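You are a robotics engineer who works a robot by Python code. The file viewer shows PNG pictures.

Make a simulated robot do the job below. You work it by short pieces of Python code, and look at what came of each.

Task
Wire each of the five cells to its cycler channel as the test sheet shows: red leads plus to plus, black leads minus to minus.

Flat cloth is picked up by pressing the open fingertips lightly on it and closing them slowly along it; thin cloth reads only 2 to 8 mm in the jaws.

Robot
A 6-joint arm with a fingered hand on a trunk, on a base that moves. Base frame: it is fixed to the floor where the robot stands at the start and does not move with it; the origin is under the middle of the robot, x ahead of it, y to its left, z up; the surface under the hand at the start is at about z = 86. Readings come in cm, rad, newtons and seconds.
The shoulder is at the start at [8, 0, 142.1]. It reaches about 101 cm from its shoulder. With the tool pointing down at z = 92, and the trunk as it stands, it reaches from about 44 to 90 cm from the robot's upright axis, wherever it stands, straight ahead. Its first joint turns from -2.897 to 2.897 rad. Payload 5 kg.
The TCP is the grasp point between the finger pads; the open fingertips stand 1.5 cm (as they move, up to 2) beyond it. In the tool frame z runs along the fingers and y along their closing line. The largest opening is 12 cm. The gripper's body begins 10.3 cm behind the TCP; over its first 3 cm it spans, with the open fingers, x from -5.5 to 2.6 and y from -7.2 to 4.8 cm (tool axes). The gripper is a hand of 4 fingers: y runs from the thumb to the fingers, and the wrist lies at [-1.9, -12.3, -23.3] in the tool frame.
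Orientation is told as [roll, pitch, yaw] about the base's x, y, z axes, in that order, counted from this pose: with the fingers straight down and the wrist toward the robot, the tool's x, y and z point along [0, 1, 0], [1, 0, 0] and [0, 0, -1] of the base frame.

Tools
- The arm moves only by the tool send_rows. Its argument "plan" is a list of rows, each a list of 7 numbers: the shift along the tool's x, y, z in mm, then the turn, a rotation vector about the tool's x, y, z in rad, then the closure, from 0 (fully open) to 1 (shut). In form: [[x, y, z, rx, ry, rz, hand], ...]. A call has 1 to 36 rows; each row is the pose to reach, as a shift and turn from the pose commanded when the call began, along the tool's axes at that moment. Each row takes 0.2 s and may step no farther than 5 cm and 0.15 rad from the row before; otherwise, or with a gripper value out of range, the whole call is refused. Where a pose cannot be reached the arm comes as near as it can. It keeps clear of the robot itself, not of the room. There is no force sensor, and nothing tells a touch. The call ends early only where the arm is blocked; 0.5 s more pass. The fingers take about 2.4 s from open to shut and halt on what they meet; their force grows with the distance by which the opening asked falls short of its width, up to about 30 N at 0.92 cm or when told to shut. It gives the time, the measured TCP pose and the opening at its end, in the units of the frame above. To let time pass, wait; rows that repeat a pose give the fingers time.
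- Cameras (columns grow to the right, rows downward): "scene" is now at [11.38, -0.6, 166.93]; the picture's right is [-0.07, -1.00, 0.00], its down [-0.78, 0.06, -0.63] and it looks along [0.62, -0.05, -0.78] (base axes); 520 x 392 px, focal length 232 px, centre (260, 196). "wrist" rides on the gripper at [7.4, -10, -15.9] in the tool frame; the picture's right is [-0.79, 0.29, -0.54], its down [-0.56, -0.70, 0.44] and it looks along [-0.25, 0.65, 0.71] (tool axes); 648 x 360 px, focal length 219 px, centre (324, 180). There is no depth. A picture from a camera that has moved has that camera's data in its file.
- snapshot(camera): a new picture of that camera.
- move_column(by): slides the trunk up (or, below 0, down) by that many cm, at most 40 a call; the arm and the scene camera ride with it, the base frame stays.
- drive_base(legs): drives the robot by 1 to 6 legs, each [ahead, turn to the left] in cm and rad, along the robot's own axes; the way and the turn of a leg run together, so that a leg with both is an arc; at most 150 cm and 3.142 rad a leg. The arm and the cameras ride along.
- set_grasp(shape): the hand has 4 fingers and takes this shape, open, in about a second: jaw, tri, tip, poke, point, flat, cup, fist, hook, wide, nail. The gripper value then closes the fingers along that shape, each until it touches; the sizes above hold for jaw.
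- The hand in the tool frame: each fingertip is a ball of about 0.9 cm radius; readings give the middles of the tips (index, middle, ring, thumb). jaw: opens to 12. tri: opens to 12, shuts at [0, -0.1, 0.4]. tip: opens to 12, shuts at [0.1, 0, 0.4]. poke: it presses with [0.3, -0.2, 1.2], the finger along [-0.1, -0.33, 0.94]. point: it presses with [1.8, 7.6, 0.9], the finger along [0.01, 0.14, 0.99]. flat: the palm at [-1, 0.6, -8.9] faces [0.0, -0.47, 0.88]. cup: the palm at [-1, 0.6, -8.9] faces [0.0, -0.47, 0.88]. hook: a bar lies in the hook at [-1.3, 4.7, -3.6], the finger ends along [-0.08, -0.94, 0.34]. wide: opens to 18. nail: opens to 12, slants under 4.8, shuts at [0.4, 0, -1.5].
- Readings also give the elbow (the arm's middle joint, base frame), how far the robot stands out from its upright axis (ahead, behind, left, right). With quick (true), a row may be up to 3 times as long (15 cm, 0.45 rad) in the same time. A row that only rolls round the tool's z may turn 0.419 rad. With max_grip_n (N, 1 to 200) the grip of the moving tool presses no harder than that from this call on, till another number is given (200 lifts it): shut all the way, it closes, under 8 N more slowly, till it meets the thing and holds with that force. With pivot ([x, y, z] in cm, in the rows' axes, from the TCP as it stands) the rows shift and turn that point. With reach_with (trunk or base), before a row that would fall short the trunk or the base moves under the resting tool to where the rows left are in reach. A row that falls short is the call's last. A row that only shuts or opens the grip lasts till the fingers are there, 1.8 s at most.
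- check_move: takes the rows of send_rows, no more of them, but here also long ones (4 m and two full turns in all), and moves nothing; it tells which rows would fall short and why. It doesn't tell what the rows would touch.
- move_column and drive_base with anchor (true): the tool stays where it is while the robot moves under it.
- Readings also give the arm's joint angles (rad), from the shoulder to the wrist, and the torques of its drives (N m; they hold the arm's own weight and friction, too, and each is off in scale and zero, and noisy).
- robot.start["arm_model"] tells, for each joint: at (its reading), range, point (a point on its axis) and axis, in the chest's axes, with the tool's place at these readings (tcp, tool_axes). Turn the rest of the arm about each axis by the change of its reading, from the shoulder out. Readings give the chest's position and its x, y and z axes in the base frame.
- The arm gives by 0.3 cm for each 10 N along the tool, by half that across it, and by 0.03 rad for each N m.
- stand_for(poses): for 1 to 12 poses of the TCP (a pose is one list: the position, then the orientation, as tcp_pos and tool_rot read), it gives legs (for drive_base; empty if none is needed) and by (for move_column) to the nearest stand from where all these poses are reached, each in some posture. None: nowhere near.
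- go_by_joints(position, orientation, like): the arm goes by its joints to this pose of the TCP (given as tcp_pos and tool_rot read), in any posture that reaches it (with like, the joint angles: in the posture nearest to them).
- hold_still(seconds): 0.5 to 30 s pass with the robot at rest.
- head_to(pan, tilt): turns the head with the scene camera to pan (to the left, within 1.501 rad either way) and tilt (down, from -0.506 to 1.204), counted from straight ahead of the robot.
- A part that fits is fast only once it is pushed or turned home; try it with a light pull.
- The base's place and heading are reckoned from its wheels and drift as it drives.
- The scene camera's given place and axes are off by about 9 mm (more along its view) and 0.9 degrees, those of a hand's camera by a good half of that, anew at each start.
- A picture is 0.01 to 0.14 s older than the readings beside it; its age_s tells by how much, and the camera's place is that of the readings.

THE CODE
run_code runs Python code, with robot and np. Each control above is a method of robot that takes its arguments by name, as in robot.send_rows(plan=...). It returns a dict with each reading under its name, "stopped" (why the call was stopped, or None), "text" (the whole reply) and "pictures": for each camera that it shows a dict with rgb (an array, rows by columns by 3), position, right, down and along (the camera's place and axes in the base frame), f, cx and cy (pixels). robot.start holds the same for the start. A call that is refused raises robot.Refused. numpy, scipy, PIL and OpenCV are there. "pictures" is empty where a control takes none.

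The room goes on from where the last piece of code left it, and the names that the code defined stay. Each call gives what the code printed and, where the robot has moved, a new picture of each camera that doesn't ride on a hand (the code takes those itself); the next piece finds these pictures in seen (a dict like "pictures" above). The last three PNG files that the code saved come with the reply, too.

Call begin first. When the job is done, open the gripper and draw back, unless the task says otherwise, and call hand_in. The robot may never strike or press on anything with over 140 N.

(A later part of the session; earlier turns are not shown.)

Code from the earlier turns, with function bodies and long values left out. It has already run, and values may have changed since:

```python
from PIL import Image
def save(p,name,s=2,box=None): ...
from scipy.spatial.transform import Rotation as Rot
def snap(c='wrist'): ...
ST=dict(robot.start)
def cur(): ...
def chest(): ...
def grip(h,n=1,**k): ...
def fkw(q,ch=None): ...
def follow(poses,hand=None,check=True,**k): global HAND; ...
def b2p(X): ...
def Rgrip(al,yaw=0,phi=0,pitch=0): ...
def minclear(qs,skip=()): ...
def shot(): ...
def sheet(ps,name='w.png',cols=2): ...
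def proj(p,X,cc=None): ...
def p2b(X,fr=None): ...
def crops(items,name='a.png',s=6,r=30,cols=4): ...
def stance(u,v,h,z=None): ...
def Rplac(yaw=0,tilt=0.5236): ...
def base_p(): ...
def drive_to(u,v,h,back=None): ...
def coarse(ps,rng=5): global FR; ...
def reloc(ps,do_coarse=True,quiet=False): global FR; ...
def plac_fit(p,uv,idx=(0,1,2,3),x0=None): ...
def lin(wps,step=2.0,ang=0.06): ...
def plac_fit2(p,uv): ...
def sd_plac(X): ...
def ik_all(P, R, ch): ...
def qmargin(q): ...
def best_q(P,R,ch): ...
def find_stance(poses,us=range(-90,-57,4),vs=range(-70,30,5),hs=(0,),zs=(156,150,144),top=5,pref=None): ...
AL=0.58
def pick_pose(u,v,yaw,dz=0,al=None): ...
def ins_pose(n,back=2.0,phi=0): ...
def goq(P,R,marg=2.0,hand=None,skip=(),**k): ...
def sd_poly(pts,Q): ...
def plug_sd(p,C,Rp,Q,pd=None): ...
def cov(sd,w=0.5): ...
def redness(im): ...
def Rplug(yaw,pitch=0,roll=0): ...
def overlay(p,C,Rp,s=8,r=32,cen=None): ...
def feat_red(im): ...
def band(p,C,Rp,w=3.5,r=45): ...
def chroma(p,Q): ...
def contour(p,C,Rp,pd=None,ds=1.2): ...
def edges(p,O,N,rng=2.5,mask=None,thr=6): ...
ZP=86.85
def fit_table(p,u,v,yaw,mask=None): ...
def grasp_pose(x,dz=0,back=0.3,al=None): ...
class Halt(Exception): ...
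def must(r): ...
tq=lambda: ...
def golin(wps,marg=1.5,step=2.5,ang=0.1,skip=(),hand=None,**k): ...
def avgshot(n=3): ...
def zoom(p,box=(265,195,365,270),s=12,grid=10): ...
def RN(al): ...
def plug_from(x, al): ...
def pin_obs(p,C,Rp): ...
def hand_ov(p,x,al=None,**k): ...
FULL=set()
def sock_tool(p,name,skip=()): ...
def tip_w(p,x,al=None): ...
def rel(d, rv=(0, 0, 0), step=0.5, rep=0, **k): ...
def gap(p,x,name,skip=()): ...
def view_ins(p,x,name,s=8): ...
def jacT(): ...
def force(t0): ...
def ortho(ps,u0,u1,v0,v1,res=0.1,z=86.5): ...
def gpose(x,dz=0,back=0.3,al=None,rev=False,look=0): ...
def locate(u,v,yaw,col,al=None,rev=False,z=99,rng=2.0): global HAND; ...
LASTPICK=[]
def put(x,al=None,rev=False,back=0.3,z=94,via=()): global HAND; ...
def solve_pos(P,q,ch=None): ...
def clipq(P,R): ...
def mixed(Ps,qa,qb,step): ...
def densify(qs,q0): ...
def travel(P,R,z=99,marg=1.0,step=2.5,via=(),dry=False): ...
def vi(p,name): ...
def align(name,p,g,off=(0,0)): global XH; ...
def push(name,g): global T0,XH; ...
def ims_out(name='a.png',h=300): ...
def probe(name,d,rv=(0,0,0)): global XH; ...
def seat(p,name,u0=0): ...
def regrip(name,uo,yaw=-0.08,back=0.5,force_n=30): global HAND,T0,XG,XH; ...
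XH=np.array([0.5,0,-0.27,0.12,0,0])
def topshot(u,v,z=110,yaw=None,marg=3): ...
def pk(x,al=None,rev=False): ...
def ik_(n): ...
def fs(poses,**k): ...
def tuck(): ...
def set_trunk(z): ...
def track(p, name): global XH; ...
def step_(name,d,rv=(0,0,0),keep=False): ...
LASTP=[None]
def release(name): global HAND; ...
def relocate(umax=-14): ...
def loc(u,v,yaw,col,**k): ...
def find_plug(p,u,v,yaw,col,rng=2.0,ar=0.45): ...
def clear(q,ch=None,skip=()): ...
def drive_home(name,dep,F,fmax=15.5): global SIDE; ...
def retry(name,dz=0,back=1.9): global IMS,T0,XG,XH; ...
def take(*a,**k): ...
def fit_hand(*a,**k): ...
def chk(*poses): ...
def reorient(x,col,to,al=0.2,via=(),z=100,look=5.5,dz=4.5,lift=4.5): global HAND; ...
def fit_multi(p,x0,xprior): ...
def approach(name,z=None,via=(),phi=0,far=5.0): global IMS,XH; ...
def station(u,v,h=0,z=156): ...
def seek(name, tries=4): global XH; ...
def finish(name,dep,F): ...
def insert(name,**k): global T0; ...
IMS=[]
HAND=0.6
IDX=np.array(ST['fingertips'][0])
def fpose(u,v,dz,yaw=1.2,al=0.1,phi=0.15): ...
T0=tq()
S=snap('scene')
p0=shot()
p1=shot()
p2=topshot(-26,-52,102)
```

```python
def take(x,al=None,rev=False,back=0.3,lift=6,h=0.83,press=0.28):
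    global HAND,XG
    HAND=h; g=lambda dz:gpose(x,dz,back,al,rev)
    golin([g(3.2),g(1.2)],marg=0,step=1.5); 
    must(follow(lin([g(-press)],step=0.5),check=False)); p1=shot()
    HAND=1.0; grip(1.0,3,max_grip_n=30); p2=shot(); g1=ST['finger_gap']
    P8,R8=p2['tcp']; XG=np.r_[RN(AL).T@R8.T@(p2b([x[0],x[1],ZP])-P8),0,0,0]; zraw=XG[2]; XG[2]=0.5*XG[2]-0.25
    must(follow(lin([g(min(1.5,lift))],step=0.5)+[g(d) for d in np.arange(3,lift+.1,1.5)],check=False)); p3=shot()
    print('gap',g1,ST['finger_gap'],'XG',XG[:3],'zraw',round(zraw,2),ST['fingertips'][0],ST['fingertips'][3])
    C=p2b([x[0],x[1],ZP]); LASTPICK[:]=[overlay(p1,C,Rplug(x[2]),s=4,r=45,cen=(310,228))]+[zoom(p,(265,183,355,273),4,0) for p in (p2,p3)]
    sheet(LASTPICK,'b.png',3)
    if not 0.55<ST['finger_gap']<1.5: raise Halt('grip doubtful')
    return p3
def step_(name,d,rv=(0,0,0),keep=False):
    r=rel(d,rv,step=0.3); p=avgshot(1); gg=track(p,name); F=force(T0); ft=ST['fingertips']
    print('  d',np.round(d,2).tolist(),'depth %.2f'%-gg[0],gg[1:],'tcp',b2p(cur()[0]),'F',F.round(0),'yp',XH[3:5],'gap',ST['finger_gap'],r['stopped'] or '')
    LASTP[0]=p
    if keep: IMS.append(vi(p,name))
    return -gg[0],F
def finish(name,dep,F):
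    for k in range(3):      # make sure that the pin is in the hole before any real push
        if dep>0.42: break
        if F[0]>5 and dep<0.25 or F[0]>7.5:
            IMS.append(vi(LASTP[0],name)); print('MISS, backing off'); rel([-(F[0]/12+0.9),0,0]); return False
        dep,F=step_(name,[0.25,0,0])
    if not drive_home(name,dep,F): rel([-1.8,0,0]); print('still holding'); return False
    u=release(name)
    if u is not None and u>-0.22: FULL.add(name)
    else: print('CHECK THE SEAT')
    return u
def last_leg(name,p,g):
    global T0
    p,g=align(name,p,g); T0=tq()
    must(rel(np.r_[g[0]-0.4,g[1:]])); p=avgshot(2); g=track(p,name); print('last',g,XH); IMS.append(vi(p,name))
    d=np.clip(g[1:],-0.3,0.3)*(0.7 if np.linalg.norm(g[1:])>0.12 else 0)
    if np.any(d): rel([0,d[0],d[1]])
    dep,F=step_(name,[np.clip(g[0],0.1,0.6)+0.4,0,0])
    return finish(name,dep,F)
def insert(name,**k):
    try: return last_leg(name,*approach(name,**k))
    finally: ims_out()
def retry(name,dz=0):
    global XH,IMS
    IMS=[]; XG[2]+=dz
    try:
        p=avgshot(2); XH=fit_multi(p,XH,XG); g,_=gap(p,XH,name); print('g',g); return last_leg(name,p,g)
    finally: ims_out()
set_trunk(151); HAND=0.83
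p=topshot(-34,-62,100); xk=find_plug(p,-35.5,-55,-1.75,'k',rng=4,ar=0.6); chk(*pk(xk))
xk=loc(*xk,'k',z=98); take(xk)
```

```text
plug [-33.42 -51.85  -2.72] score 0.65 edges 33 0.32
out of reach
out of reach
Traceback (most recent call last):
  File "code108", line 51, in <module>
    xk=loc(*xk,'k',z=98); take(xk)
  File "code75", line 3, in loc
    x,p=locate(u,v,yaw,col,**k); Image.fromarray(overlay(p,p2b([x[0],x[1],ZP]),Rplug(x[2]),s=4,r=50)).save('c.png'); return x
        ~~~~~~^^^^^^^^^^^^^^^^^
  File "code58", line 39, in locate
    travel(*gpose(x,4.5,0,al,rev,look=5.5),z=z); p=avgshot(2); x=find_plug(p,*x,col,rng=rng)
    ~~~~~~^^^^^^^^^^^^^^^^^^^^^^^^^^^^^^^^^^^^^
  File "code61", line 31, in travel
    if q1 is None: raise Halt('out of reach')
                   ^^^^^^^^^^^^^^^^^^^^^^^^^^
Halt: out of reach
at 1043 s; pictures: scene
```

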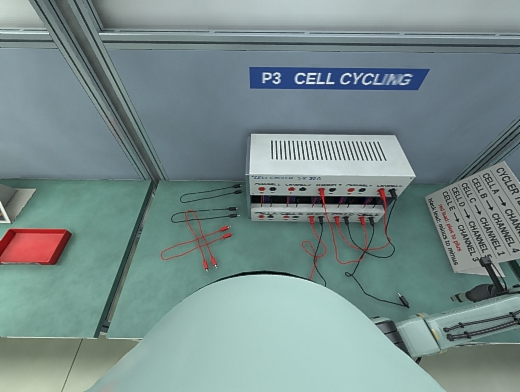

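```python
xk=find_plug(p,-33.4,-51.9,0.42,'k',rng=2,ar=0.4); chk(*pk(xk))
xk=loc(*xk,'k',z=98); take(xk)
```

```text
plug [-32.43 -51.41   0.4 ] score 1.23 edges 46 0.2
(array([ 1.51,  0.23,  1.25,  0.77, -1.07, -0.38]), np.float64(1.36), {})
(array([ 1.61,  0.26,  1.33,  0.77, -1.22, -0.37]), np.float64(1.08), {})
plug [-32.5  -51.57   0.42] score 1.19 edges 48 0.22
gap 1.37 1.07 XG [ 0.69  0.12 -0.46] zraw -0.42 [0.3, 1.16, 0.48] [0.11, -1.41, 0.33]
at 1053 s; pictures: scene, c.png, b.png
```

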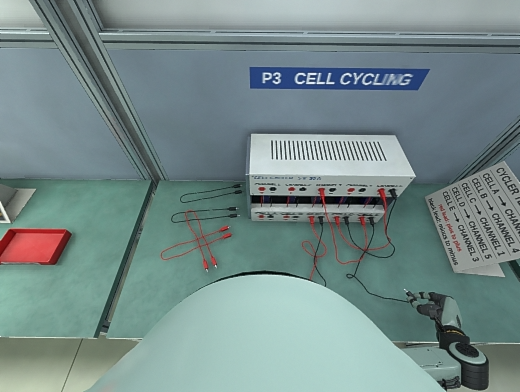

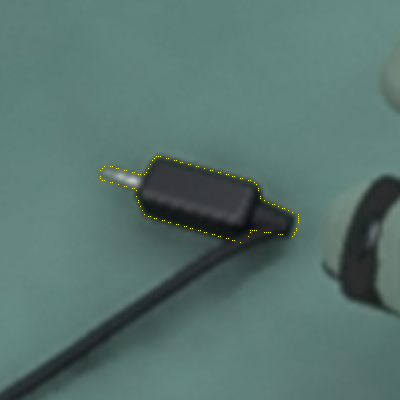

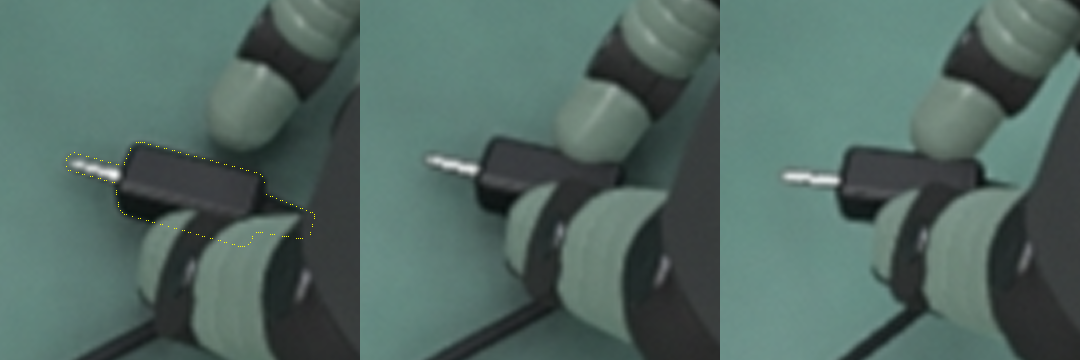

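```python
put([-23.5,-47,-0.3],z=92,via=[gpose([-28,-50,0.1],5)])
rel([0,0,3]); p=topshot(-25,-56,102); Image.fromarray(ortho([p],-40,-10,-58,-25,0.05)).save('a.png')
```

```text
at 1066 s; pictures: scene, a.png
```

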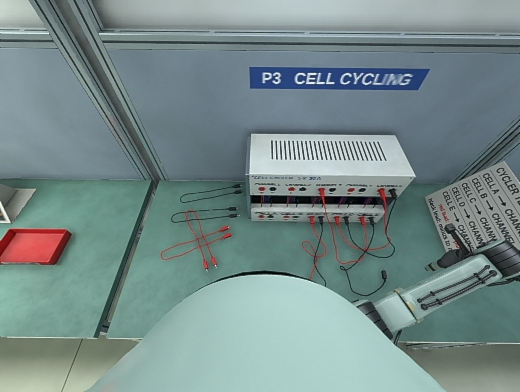

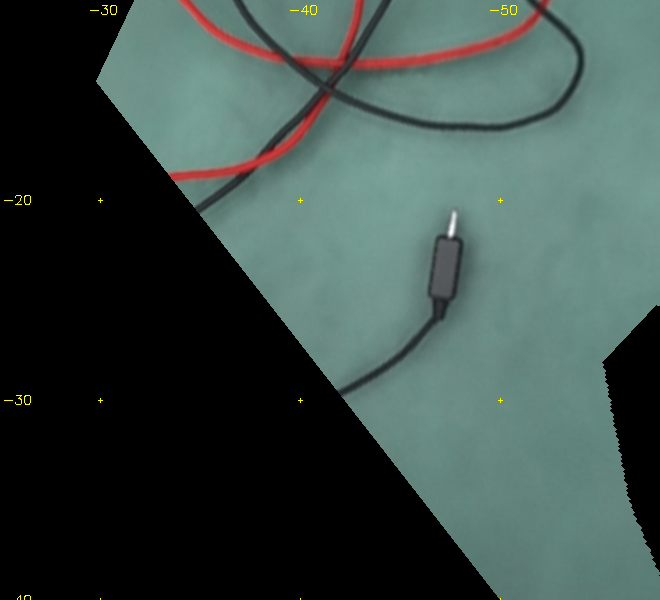

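```python
xk=loc(-23.4,-47.3,-0.12,'k',z=98); take(xk,back=0.2,press=0.22)
u=insert('3-',z=113,via=[[-17,-28,113]])
```

```text
plug [-23.24 -47.18  -0.14] score 1.12 edges 49 0.25
gap 0.63 0.83 XG [ 0.36  0.29 -0.58] zraw -0.66 [0.17, 1.32, 0.53] [0.09, -1.43, 0.4]
  inhand [ 0.48 -0.12 -0.51 -0.02 -0.01  0.01] 26.3
far [ 4.82  0.56 -0.01] ['3-', '4+', '4-']
  inhand [ 0.563  0.069 -0.564 -0.002  0.005 -0.002] nE 18 0 rms 0.2 yaw_f -0.023 mid [ 0.464  0.04  -0.252]
near [ 1.22 -0.18 -0.05] ['3-', '4+', '4-']
last [ 0.36 -0.04  0.1 ] [ 0.5  -0.08 -0.52  0.02  0.01 -0.02]
  d [0.76, 0.0, 0.0] depth 0.27 [-0.08 -0.04] tcp [ -3.23 -25.52 110.22] F [ 1.  1. -0.] yp [0.02 0.  ] gap 0.83 
  d [0.25, 0.0, 0.0] depth 0.54 [-0.1  -0.03] tcp [ -2.92 -25.5  110.17] F [ 4. -0. -2.] yp [ 0.04 -0.01] gap 0.69 
  d [0.4, 0.09, -0.07] depth 0.72 [-0.1   0.03] tcp [ -2.76 -25.46 110.09] F [ 8.  1. -2.] yp [ 0.03 -0.01] gap 0.68 
  d [0.4, 0.09, -0.07] depth 0.90 [-0.1  -0.09] tcp [ -2.41 -25.43 110.23] F [11.  2. -3.] yp [ 0.02 -0.01] gap 0.67 
  d [0.4, 0.09, -0.07] depth 1.59 [-0.01  0.  ] tcp [ -2.11 -25.36 110.12] F [10.  2. -4.] yp [-0.01 -0.02] gap 0.67 
  d [0.4, 0.0, -0.02] depth 1.56 [-0.2  -0.14] tcp [ -1.95 -25.34 110.22] F [17. -0. -6.] yp [ 0.04 -0.03] gap 0.68 
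SEAT 3- [-0.13  0.07 -0.01 -0.02 -0.    0.11] 30
at 1100 s; pictures: scene, c.png, b.png, a.png
```

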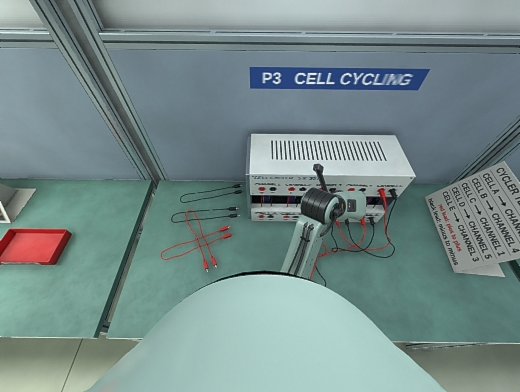

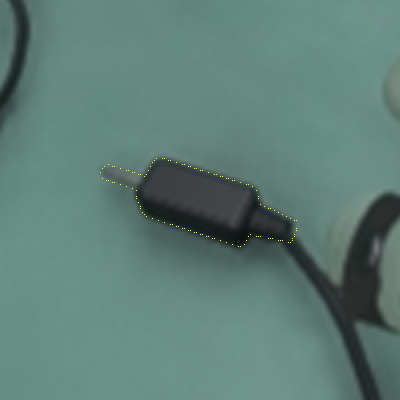

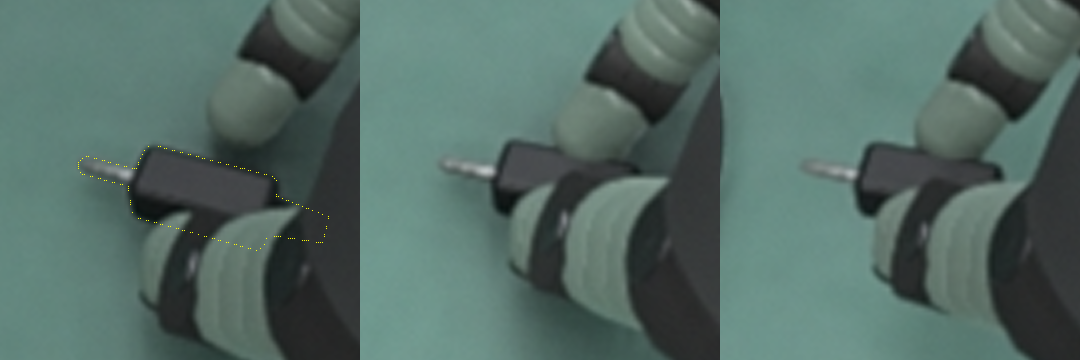

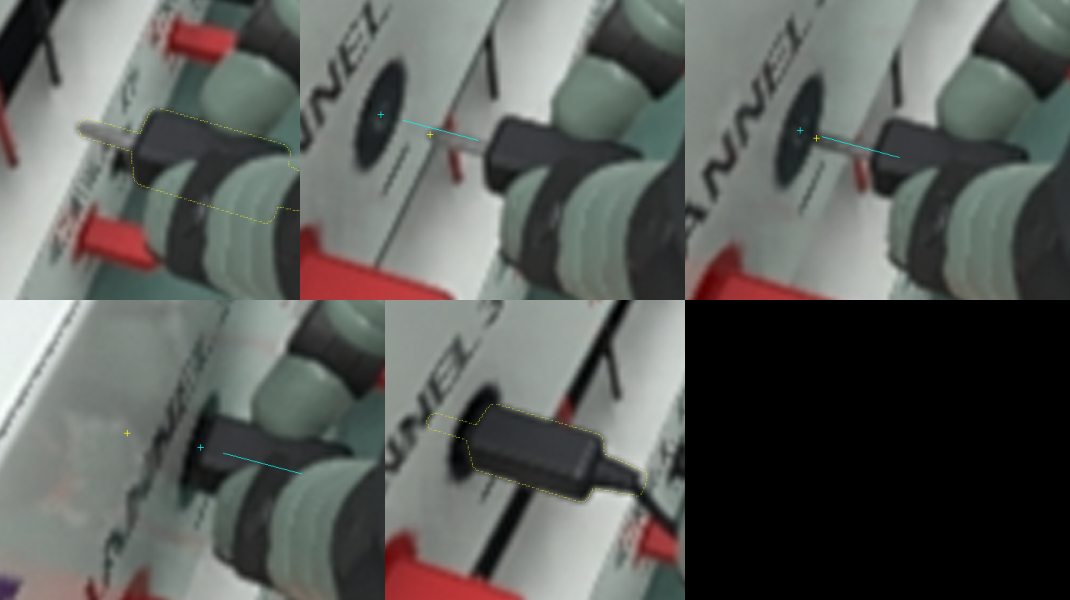

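```python
rel([-9,0,2],step=2.5); set_trunk(156)
M=[topshot(-20,-12,106),topshot(-16,10,106),topshot(-2,19,110),topshot(-18,28,106)]
Image.fromarray(ortho(M,-46,24,-30,56,0.075)).save('a.png')
```

```text
at 1113 s; pictures: scene, a.png
```

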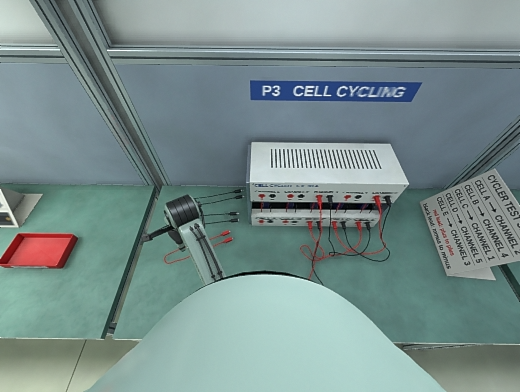

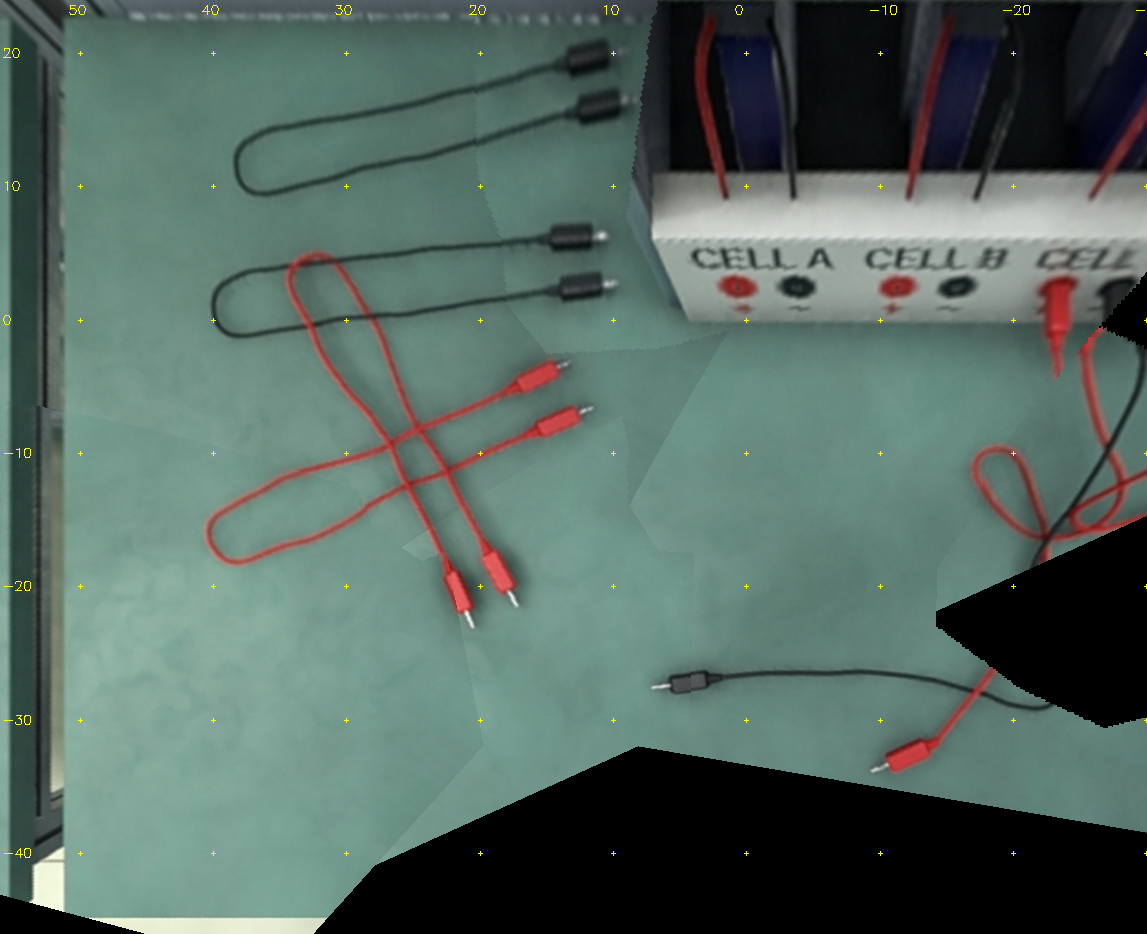

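```python
b=base_p()
for bu,bv in [(b[0],b[1]),(-60,-8),(-60,-14)]:
  for z in (156,152,148,144):
    ch=stance(bu,bv,0,z); o=[]
    for P,R in pk([-19,18.6,3.68])+[gpose([-19,18.6,3.68],6)]+ik_('B+')+ik_('4+'):
        q=best_q(P,R,ch); o.append(None if q is None else round(float(qmargin(q)),1))
    print(round(bu),round(bv),z,o)
```

```text
-62 1 156 [None, None, -0.0, 2.0, 0.6, 3.0, 2.1]
-62 1 152 [0.3, 0.4, -0.5, 1.9, 0.5, 2.6, 2.0]
-62 1 148 [-0.3, -0.3, -0.9, 1.9, 0.5, 2.2, 1.6]
-62 1 144 [-0.7, -0.7, -1.3, 2.0, 0.6, 1.7, 1.4]
-60 -8 156 [None, None, 0.4, 1.8, 0.6, 2.3, 1.1]
-60 -8 152 [0.6, None, -0.1, 1.7, 0.5, 2.1, 1.2]
-60 -8 148 [0.2, 0.2, -0.5, 1.7, 0.4, 1.7, 0.8]
-60 -8 144 [-0.3, -0.3, -0.8, 1.8, 0.5, 1.3, 0.5]
-60 -14 156 [None, None, 0.2, 2.2, 1.0, 2.1, 0.7]
-60 -14 152 [None, None, 0.4, 2.1, 0.9, 1.8, 1.0]
-60 -14 148 [0.7, None, -0.0, 2.0, 0.9, 1.5, 0.6]
-60 -14 144 [0.2, 0.3, -0.4, 1.7, 1.0, 1.1, 0.3]
at 1113 s; pictures: none, as the robot has not moved
```

```python
def take(x,al=None,rev=False,back=0.25,lift=6,h=0.83,press=0.24):
    global HAND,XG
    HAND=h; g=lambda dz:gpose(x,dz,back,al,rev)
    def gc(dz):
        P,R=g(dz); q=best_q(P,R,chest())
        return (P,R) if abs(q[5])<1.96 else (P,fkw(clipq(P,R))[1])
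    golin([gc(3.0),g(1.2)],marg=0,step=1.5); 
    must(follow(lin([g(-press)],step=0.5),check=False)); p1=shot()
    HAND=1.0; grip(1.0,3,max_grip_n=30); p2=shot(); g1=ST['finger_gap']
    P8,R8=p2['tcp']; XG=np.r_[RN(AL).T@R8.T@(p2b([x[0],x[1],ZP])-P8),0,0,0]; zraw=XG[2]; XG[2]=0.5*XG[2]-0.25
    must(follow(lin([g(min(1.5,lift))],step=0.5)+[gc(d) for d in np.arange(3,lift+.1,1.5)],check=False)); p3=shot()
    print('gap',g1,ST['finger_gap'],'XG',XG[:3],'zraw',round(zraw,2),ST['fingertips'][0],ST['fingertips'][3])
    C=p2b([x[0],x[1],ZP]); LASTPICK[:]=[overlay(p1,C,Rplug(x[2]),s=4,r=45,cen=(310,228))]+[zoom(p,(265,183,355,273),4,0) for p in (p2,p3)]
    sheet(LASTPICK,'b.png',3)
    if not 0.55<ST['finger_gap']<1.5: raise Halt('grip doubtful')
    return p3
set_trunk(152.7); chk(*pk([-19,18.6,3.68]),gpose([-19,18.6,3.68],1.2))
x=loc(-19,18.6,3.68,'r',z=97); take(x)
u=insert('B+',z=99,via=[[-16,8,101],[-11,-6,99]])
```

```text
(array([-0.27,  0.58,  0.65,  0.52, -1.9 , -1.64]), np.float64(0.44), {'cycler': (4.1, 'fore')})
(array([-0.29,  0.76,  0.44,  0.53, -1.87, -1.63]), np.float64(0.22), {'cycler': (5.2, 'fore')})
(array([-0.27,  0.55,  0.73,  0.53, -1.95, -1.61]), np.float64(0.23), {'cycler': (4.1, 'fore')})
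plug [-18.83  18.69   3.64] score 1.45 edges 49 0.1
Traceback (most recent call last):
  File "code114", line 19, in <module>
    x=loc(-19,18.6,3.68,'r',z=97); take(x)
                                   ~~~~^^^
  File "code114", line 12, in take
    must(follow(lin([g(min(1.5,lift))],step=0.5)+[gc(d) for d in np.arange(3,lift+.1,1.5)],check=False)); p3=shot()
         ~~~~~~^^^^^^^^^^^^^^^^^^^^^^^^^^^^^^^^^^^^^^^^^^^^^^^^^^^^^^^^^^^^^^^^^^^^^^^^^^^^^^^^^^^^^^^^
  File "code14", line 22, in follow
    r=send(rows,**k)
  File "code5", line 3, in send
    r=upd(robot.send_rows(plan=plan,**k))
          ~~~~~~~~~~~~~~~^^^^^^^^^^^^^^^
Refused: row 7 steps farther than a row can; nothing moved
at 1126 s; pictures: scene, c.png
```

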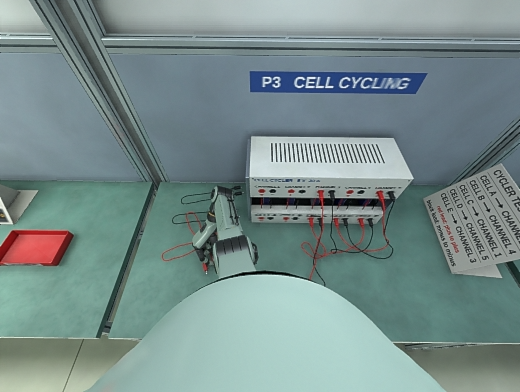

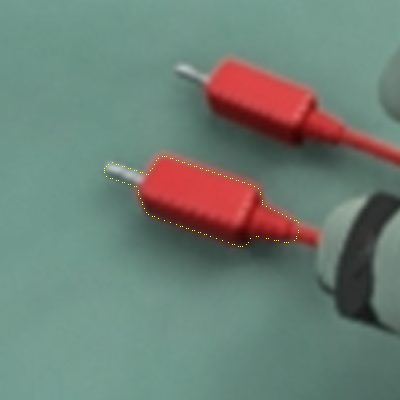

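```python
print(ST['finger_gap'],XG)
must(follow(lin([gpose(x,1.5,0.25)],step=0.5),check=False))
golin([gpose([-20,18,3.3],3.5),gpose([-21,16,2.6],8),gpose([-18,10,1.8],12)],marg=0.5,step=1.5,ang=0.08); print(ST['finger_gap'])
def take(x,al=None,rev=False,back=0.25,lift=6,h=0.83,press=0.24):
    global HAND,XG
    HAND=h; g=lambda dz:gpose(x,dz,back,al,rev)
    ok=lambda dz:abs(best_q(*g(dz),chest())[5])<1.99
    top=max([d for d in (1.5,2,2.5,3) if ok(d)],default=1.5); lift=max([d for d in np.arange(1.5,lift+.1,0.5) if ok(d)],default=min(lift,1.5))
    golin([g(top),g(1.2)],marg=0,step=1.5); 
    must(follow(lin([g(-press)],step=0.5),check=False)); p1=shot()
    HAND=1.0; grip(1.0,3,max_grip_n=30); p2=shot(); g1=ST['finger_gap']
    P8,R8=p2['tcp']; XG=np.r_[RN(AL).T@R8.T@(p2b([x[0],x[1],ZP])-P8),0,0,0]; zraw=XG[2]; XG[2]=0.5*XG[2]-0.25
    must(follow(lin([g(min(1.5,lift))],step=0.5)+[g(d) for d in np.arange(2.5,lift+.1,1.0)],check=False)); p3=shot()
    print('gap',g1,ST['finger_gap'],'XG',XG[:3],'zraw',round(zraw,2),'lift',lift,ST['fingertips'][0],ST['fingertips'][3])
    C=p2b([x[0],x[1],ZP]); LASTPICK[:]=[overlay(p1,C,Rplug(x[2]),s=4,r=45,cen=(310,228))]+[zoom(p,(265,183,355,273),4,0) for p in (p2,p3)]
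    sheet(LASTPICK,'b.png',3)
    if not 0.55<ST['finger_gap']<1.5: raise Halt('grip doubtful')
    return p3
u=insert('B+',z=99,via=[[-11,-4,99]])
```

```text
1.63 [ 0.71  0.04 -0.52  0.    0.    0.  ]
Traceback (most recent call last):
  File "code115", line 4, in <module>
    golin([gpose([-20,18,3.3],3.5),gpose([-21,16,2.6],8),gpose([-18,10,1.8],12)],marg=0.5,step=1.5,ang=0.08); print(ST['finger_gap'])
    ~~~~~^^^^^^^^^^^^^^^^^^^^^^^^^^^^^^^^^^^^^^^^^^^^^^^^^^^^^^^^^^^^^^^^^^^^^^^^^^^^^^^^^^^^^^^^^^^^^^^^^^^
  File "code49", line 8, in golin
    if min(v[0] for v in o.values())<marg: raise Halt('too near %s'%o)
                                           ^^^^^^^^^^^^^^^^^^^^^^^^^^^
Halt: too near {'table': (1.6, 'tip'), 'cycler': (-1.4, 'fore'), 'wall': (17.2, 'fore'), 'plac': (68.5, 'fore'), 'leads': (15.4, 'fore')}
at 1127 s; pictures: scene
```

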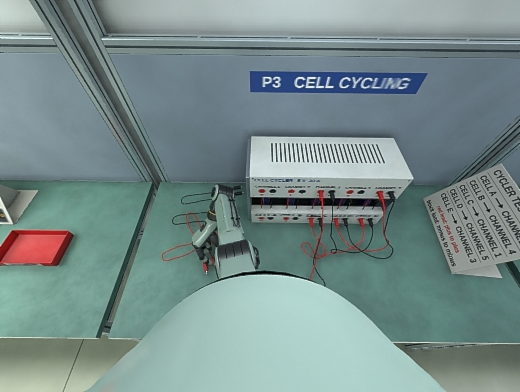

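```python
p=avgshot(2); print(ST['finger_gap'],ST['fingertips']); Image.fromarray(zoom(p,(240,170,370,290),6,0)).save('a.png')
```

```text
1.5 [[0.16, 1.29, 0.37], [-1.12, -0.23, -7.0], [-3.28, -0.46, -7.83], [0.35, -1.47, 0.27]]
at 1127 s; pictures: scene, a.png
```

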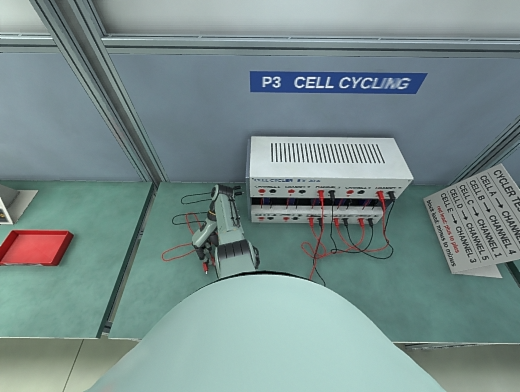

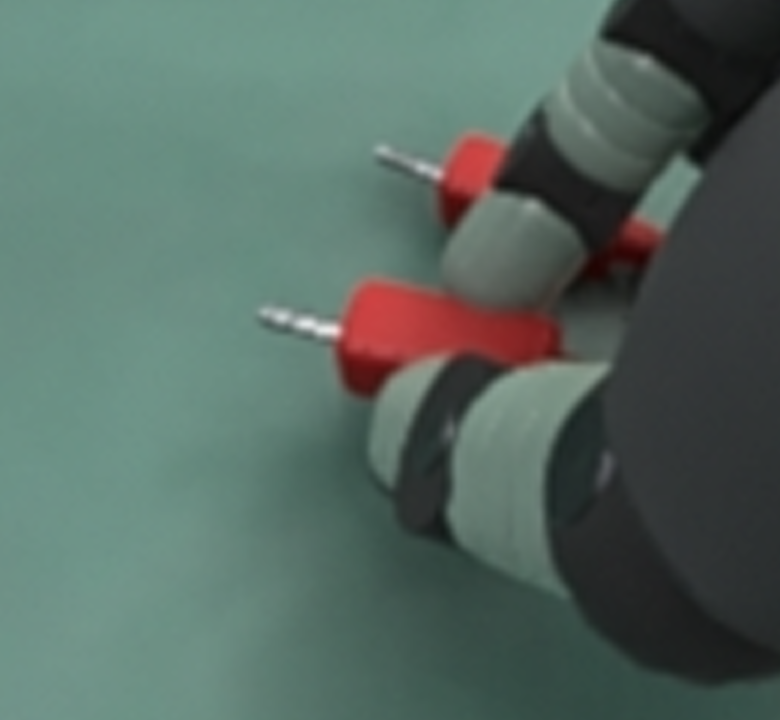

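```python
grip(1.0,2); print(ST['finger_gap'],ST['fingertips'])
golin([gpose([-26,18,3.6],1.5),gpose([-29,17,3.1],3),gpose([-28,15,2.5],7),gpose([-20,10,1.7],11),gpose([-14,2,0.9],12)],marg=0.5,step=1.5,ang=0.08); print(ST['finger_gap'])
u=insert('B+',z=98,via=[[-10,-7,98]])
```

```text
1.5 [[0.16, 1.29, 0.37], [-1.12, -0.23, -7.0], [-3.28, -0.46, -7.83], [0.35, -1.47, 0.27]]
Traceback (most recent call last):
  File "code117", line 3, in <module>
    golin([gpose([-26,18,3.6],1.5),gpose([-29,17,3.1],3),gpose([-28,15,2.5],7),gpose([-20,10,1.7],11),gpose([-14,2,0.9],12)],marg=0.5,step=1.5,ang=0.08); print(ST['finger_gap'])
    ~~~~~^^^^^^^^^^^^^^^^^^^^^^^^^^^^^^^^^^^^^^^^^^^^^^^^^^^^^^^^^^^^^^^^^^^^^^^^^^^^^^^^^^^^^^^^^^^^^^^^^^^^^^^^^^^^^^^^^^^^^^^^^^^^^^^^^^^^^^^^^^^^^^^
  File "code49", line 6, in golin
    if np.abs(Q[:,5]).max()>2.0 or np.abs(Q[:,6]).max()>2.99 or np.abs(Q[:,4]).max()>2.85 or (len(Q)>1 and np.abs(np.diff(Q,axis=0)).max()>0.9): raise Halt('joint limits %s'%Q[[0,len(Q)//2,-1]])
                                                                                                                                                 ^^^^^^^^^^^^^^^^^^^^^^^^^^^^^^^^^^^^^^^^^^^^^^^^^
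Halt: joint limits [[-0.26  0.48  0.    0.86  0.57 -1.98 -1.54]
 [ 0.17 -0.19  0.    1.91  0.85 -1.72 -0.68]
 [ 0.12 -0.41  0.    2.21  0.07 -0.96  0.74]]
at 1128 s; pictures: scene
```

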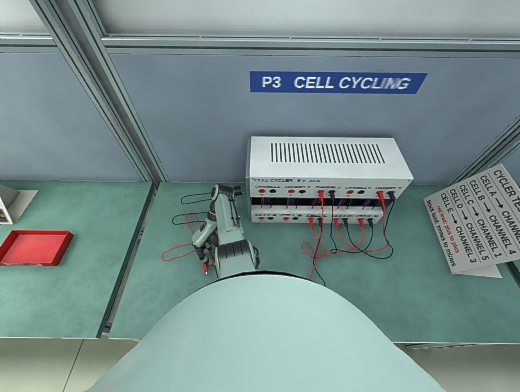

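```python
must(follow(lin([gpose(x,-0.05,0.25)],step=0.5),check=False)); HAND=0.83; grip(0.83,2); p1=shot()
HAND=1.0; grip(1.0,3); p2=shot(); print(ST['finger_gap'],ST['fingertips'])
P8,R8=p2['tcp']; print(RN(AL).T@R8.T@(p2b([x[0],x[1],ZP])-P8))
must(follow(lin([gpose(x,1.5,0.25)],step=0.5),check=False)); p3=shot(); print(ST['finger_gap'],ST['fingertips'])
sheet([zoom(p,(265,183,355,273),4,0) for p in (p1,p2,p3)],'b.png',3)
P,R=ins_pose('B+',8.5)
for z,via in [(92,[[-19,27,94],[-14,24,97],[-12,8,97]]),(89,[[-20,27,92],[-16,22,96],[-12,6,97]]),(89,[[-21,26,93],[-19,24,97],[-13,10,97]])]:
    try: travel(P+[0,0,5],R,z=z,via=via,dry=True)
    except Halt as e: print(e)
```

```text
0.75 [[0.21, 1.06, 0.47], [-1.17, -0.41, -6.63], [-3.33, -0.76, -7.38], [0.27, -1.5, 0.29]]
[ 0.36  0.19 -0.49]
0.91 [[0.26, 1.05, 0.45], [-1.09, -0.28, -7.01], [-3.45, -0.49, -7.8], [0.07, -1.55, 0.23]]
path out of reach
{'table': (1.6, 'tip'), 'cycler': (5.5, 'fore'), 'wall': (16.0, 'fore'), 'plac': (60.1, 'fing'), 'leads': (8.0, 'fing')} {'table': (1.9, 'tip'), 'cycler': (5.5, 'fore'), 'wall': (16.0, 'fore'), 'plac': (60.1, 'fing'), 'leads': (8.0, 'fing')} 4.714400295958278 46
{'table': (1.3, 'tip'), 'cycler': (5.4, 'fore'), 'wall': (15.7, 'fore'), 'plac': (60.1, 'fing'), 'leads': (8.0, 'fing')} {'table': (2.0, 'tip'), 'cycler': (5.4, 'fore'), 'wall': (15.7, 'fore'), 'plac': (60.1, 'fing'), 'leads': (8.0, 'fing')} 4.712741948872003 48
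at 1134 s; pictures: scene, b.png
```

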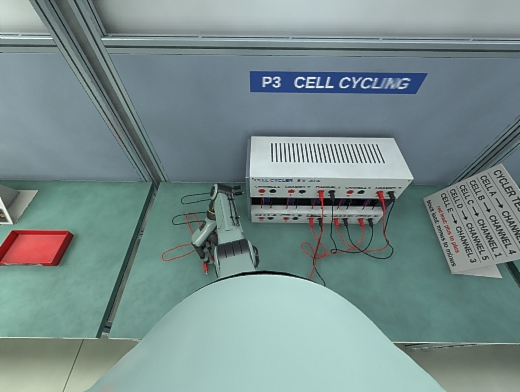

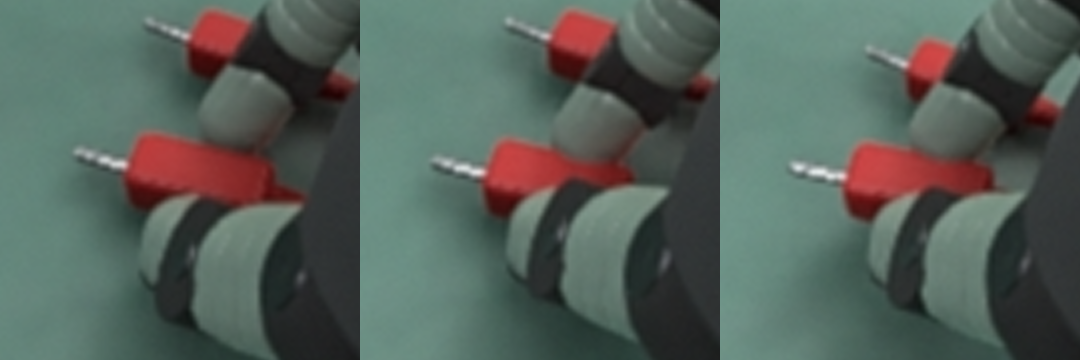

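```python
XG=np.array([0.72,0.15,-0.5,0,0,0])
travel(P+[0,0,5],R,z=89,via=[[-20.5,21,92.5],[-21,26,94],[-19,24,97],[-13,10,97]],step=2)
u=insert('B+',z=94)
```

```text
inhand [ 0.62  0.21 -0.5   0.02  0.01  0.03] 30.0
far [ 5.03 -0.18 -0.06] ['A-', 'B+', 'B-']
  inhand [ 0.875  0.112 -0.45   0.035  0.002  0.041] nE 19 7 rms 0.23 yaw_f 0.033 mid [ 0.388  0.12  -0.236]
near [1.1  0.02 0.1 ] ['A-', 'B+', 'B-']
last [ 0.49 -0.04 -0.12] [ 0.63  0.14 -0.47  0.03  0.    0.03]
  d [0.89, 0.0, 0.0] depth 0.28 [-0.04 -0.11] tcp [ -3.14 -11.17  90.72] F [-1.  2.  2.] yp [ 0.04 -0.  ] gap 0.97 
  d [0.25, 0.0, 0.0] depth 0.49 [ 0.03 -0.05] tcp [ -3.08 -10.95  90.71] F [2. 2. 1.] yp [0.04 0.01] gap 0.73 
  d [0.4, 0.0, -0.02] depth 0.65 [-0.01 -0.03] tcp [ -2.85 -10.98  90.6 ] F [5. 1. 2.] yp [0.05 0.02] gap 0.72 
  d [0.4, 0.09, -0.07] depth 0.72 [-0.03 -0.1 ] tcp [ -2.73 -10.91  90.7 ] F [11.  1. -2.] yp [0.04 0.01] gap 0.74 
  d [0.4, 0.09, -0.07] depth 0.80 [-0.06 -0.13] tcp [ -2.44 -10.95  90.75] F [12.  3.  0.] yp [0.05 0.01] gap 0.73 
  d [0.1, 0.25, 0.0] depth 1.55 [-0.04 -0.23] tcp [ -2.07 -10.74  90.72] F [11.  3. -4.] yp [ 0.03 -0.01] gap 0.73 
  d [0.35, -0.1, 0.0] depth 1.58 [-0.   -0.08] tcp [ -2.01 -10.78  90.73] F [14.  3. -3.] yp [ 0.04 -0.01] gap 0.73 
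  d [0.35, -0.1, 0.0] depth 1.38 [-0.14 -0.11] tcp [ -2.04 -10.79  90.7 ] F [17.  1. -3.] yp [ 0.08 -0.01] gap 0.73 
SEAT B+ [-0.09 -0.02  0.    0.01 -0.    0.  ] 33
at 1165 s; pictures: scene, a.png
```

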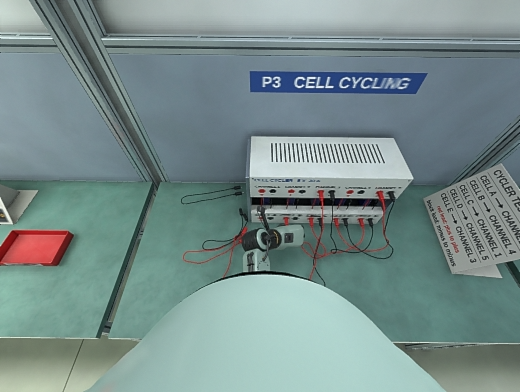

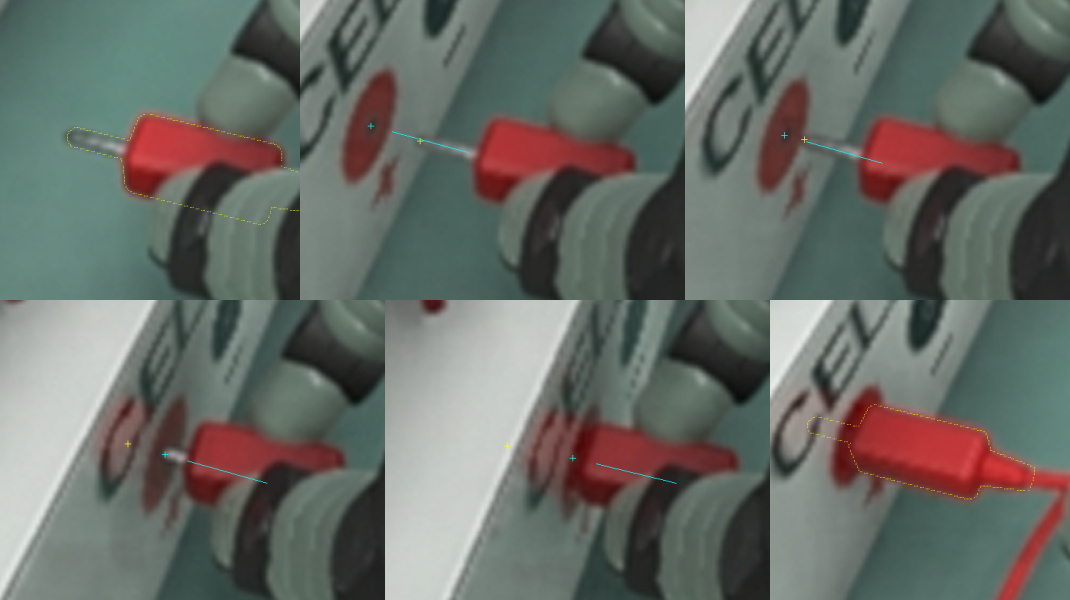

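```python
rel([-3,2,8],step=2.5); set_trunk(156)
M=[topshot(-18,-14,106),topshot(-16,4,106),topshot(-8,16,108),topshot(-18,22,106)]
Image.fromarray(ortho(M,-40,12,-25,45,0.06)).save('a.png')
```

```text
at 1179 s; pictures: scene, a.png
```

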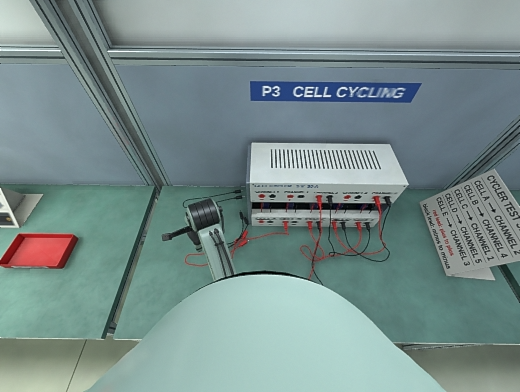

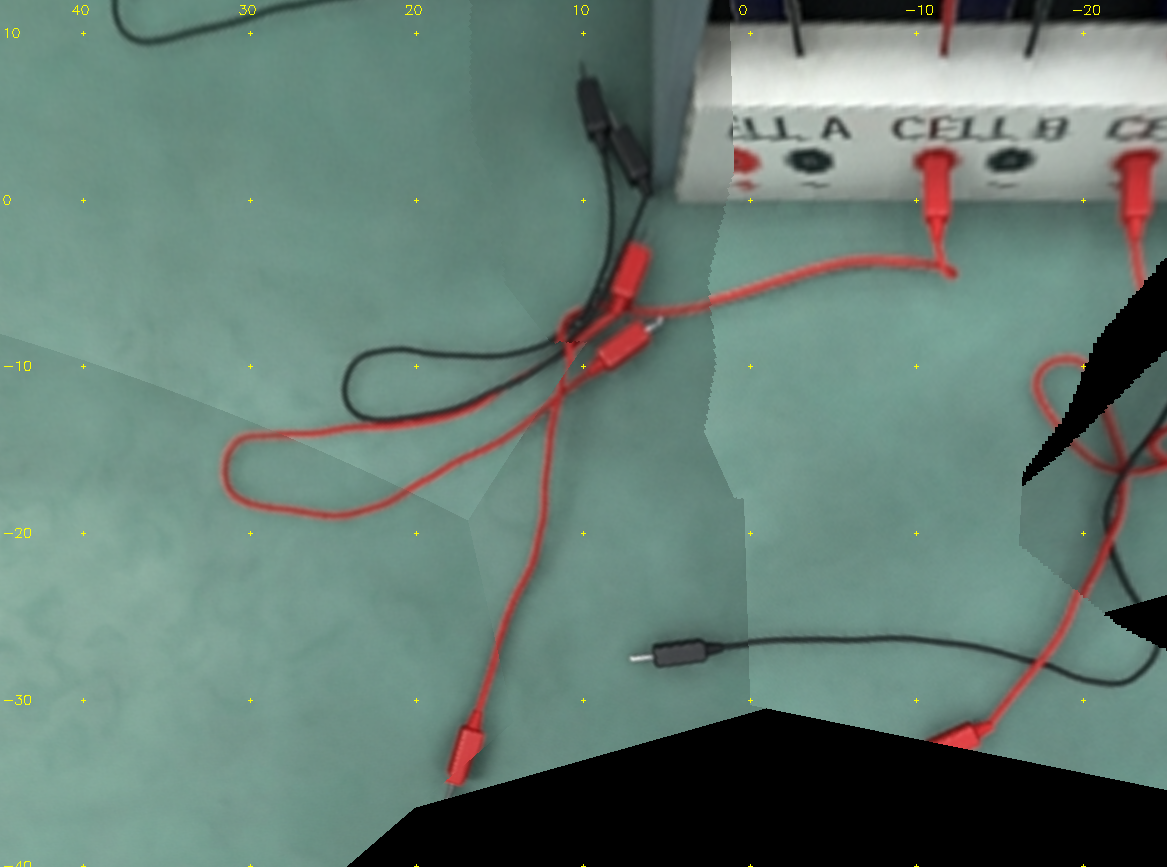

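```python
travel(p2b([-11,3,92.5]),Rgrip(0.15,1.3,0.25),z=98); N1=avgshot(3)
travel(p2b([-14,9,92.5]),Rgrip(0.5,0.3,0.1),z=94); N2=avgshot(3)
its=[(p,*proj(p,p2b([-6,9.5,86.8]))) for p in (N1,N2)]; crops(its,'a.png',s=4,r=85,cols=2)
```

```text
at 1188 s; pictures: scene, a.png
```

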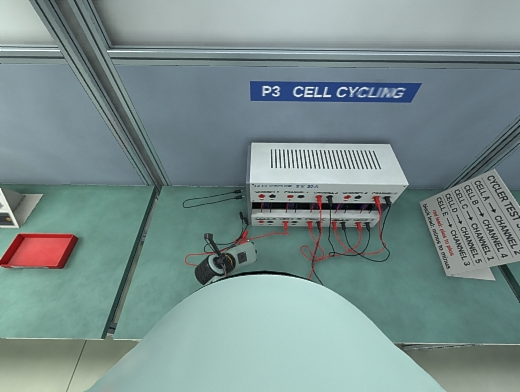

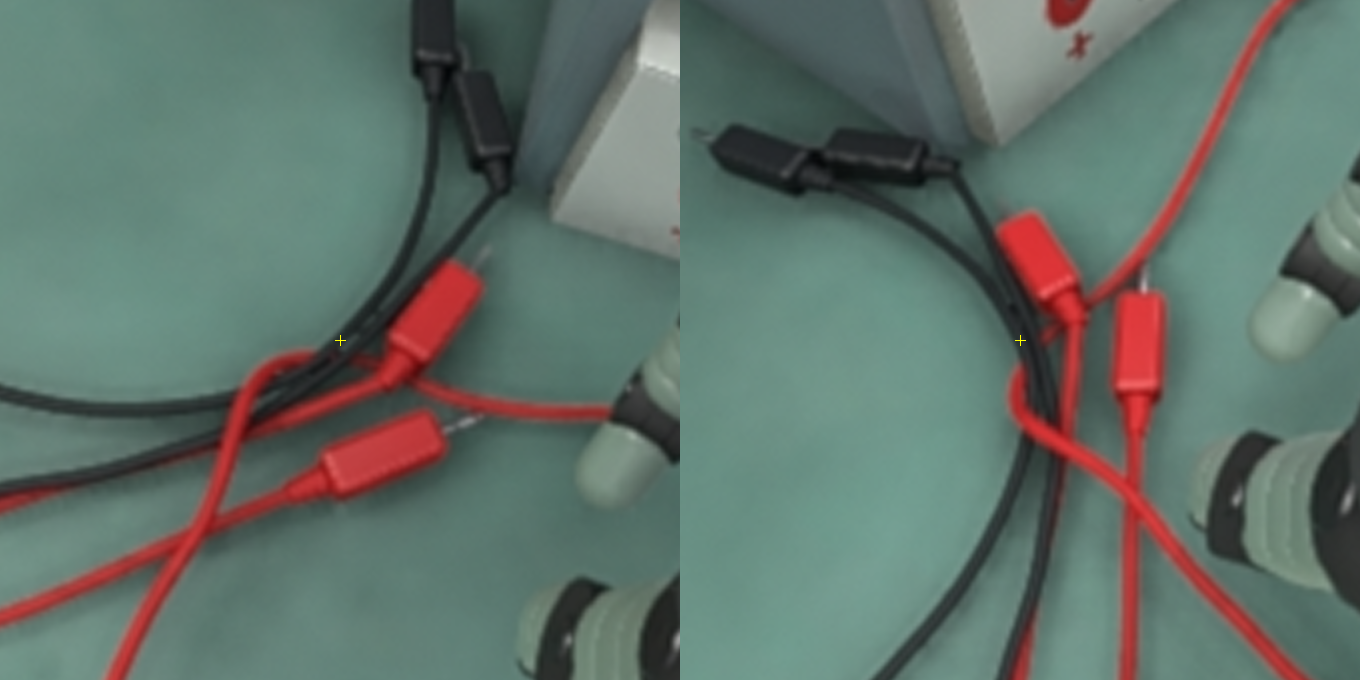

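```python
def fp(u,v,dz,dy=0):
    b=base_p(); return fpose(u,v,dz,np.arctan2(v-b[1],u-b[0]-8)+1.5+dy,0.1,0.22)
def drag(pts,dz=-0.05,z=95):
    global HAND,IDX
    HAND=0.6; grip(0.6,2); IDX=np.array([0.03,3.28,0.5])
    travel(*fp(*pts[0],2.5),z=z); p0=shot()
    w=[fp(*pts[0],0.0)]+[fp(*a,dz) for a in pts[1:]]; ps=lin(w[:1],step=0.6); 
    P0,R0_=w[0]
    for P,R in w[1:]:
        n=int(np.ceil(np.linalg.norm(P-P0)/1.1)); rv=Rot.from_matrix(R0_.T@R).as_rotvec()
        for k in range(1,n+1):
            Rk=R0_@Rot.from_rotvec(rv*k/n).as_matrix(); a,b=P0+R0_@IDX,P+R@IDX; ps.append((a+(b-a)*k/n-Rk@IDX,Rk))
        P0,R0_=P,R
    qs=[best_q(*a,chest()) for a in ps]
    if any(q is None for q in qs) or min(qmargin(q) for q in qs)<0: raise Halt('drag out of reach %s'%[None if q is None else round(qmargin(q),1) for q in qs])
    o=minclear(qs); o.pop('table')
    if min(v[0] for v in o.values())<1.5: raise Halt('drag too near %s'%o)
    print(len(ps),'rows'); must(follow(ps)); p1=shot(); rel([0,0,5],step=1.5)
    sheet([zoom(p,(200,100,440,290),2,0) for p in (p0,p1)],'b.png',2)
def survey(pts,box,res=0.07):
    M=[]
    for a in pts:
        try: M.append(topshot(*a))
        except Halt as e: print('no view',a)
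    Image.fromarray(ortho(M,*box,res)).save('a.png'); return M
drag([(-11,22.6),(-9.5,36),(-9,46)])
M=survey([(-12,12,106),(-14,30,106)],(-40,12,-5,52))
```

```text
26 rows
at 1208 s; pictures: scene, b.png, a.png
```

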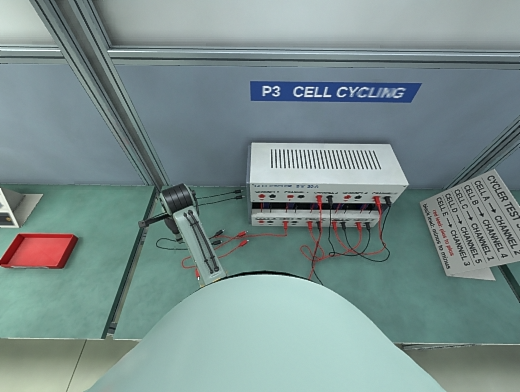

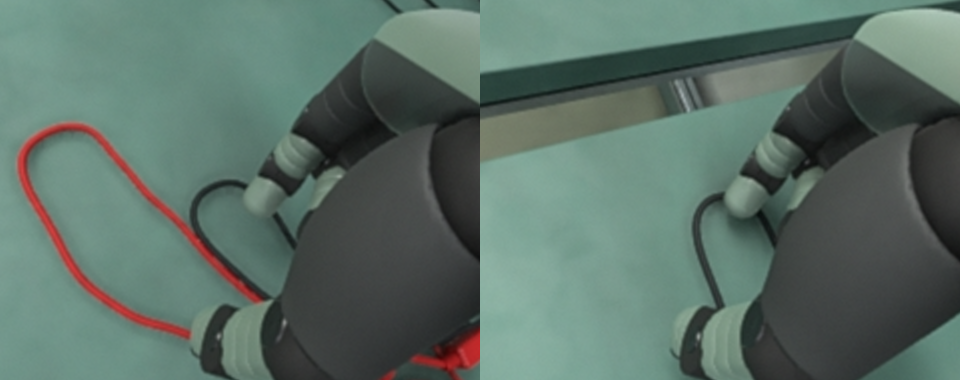

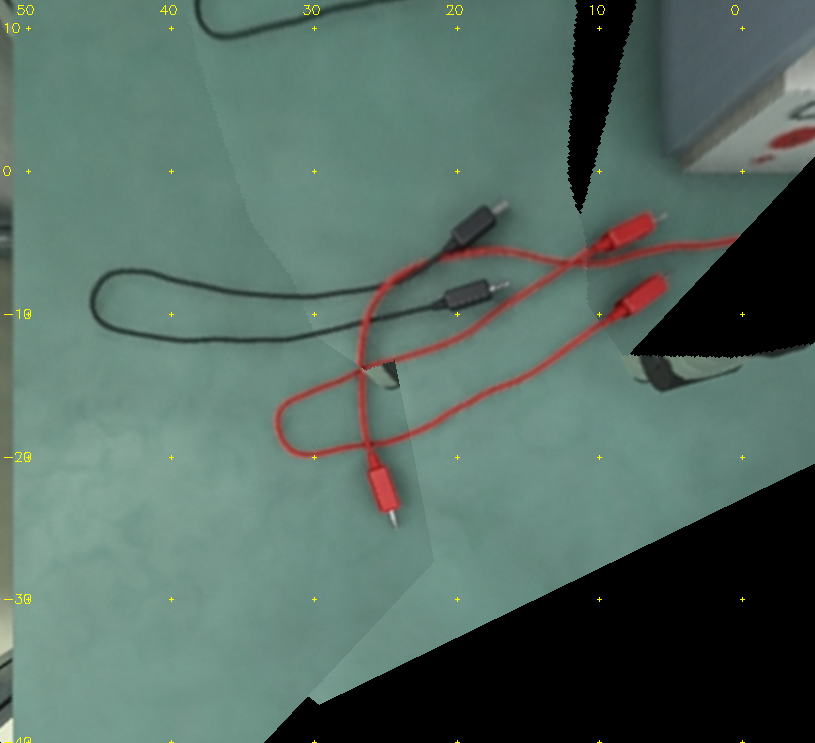

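```python
import inspect
print(base_p(), FULL)
```

```text
[-62.06   0.66   0.01] {'3+', '5-', 'C-', 'E+', '3-', 'D-', '5+', 'C+', 'D+', 'B+', 'E-'}
at 1208 s; pictures: none, as the robot has not moved
```

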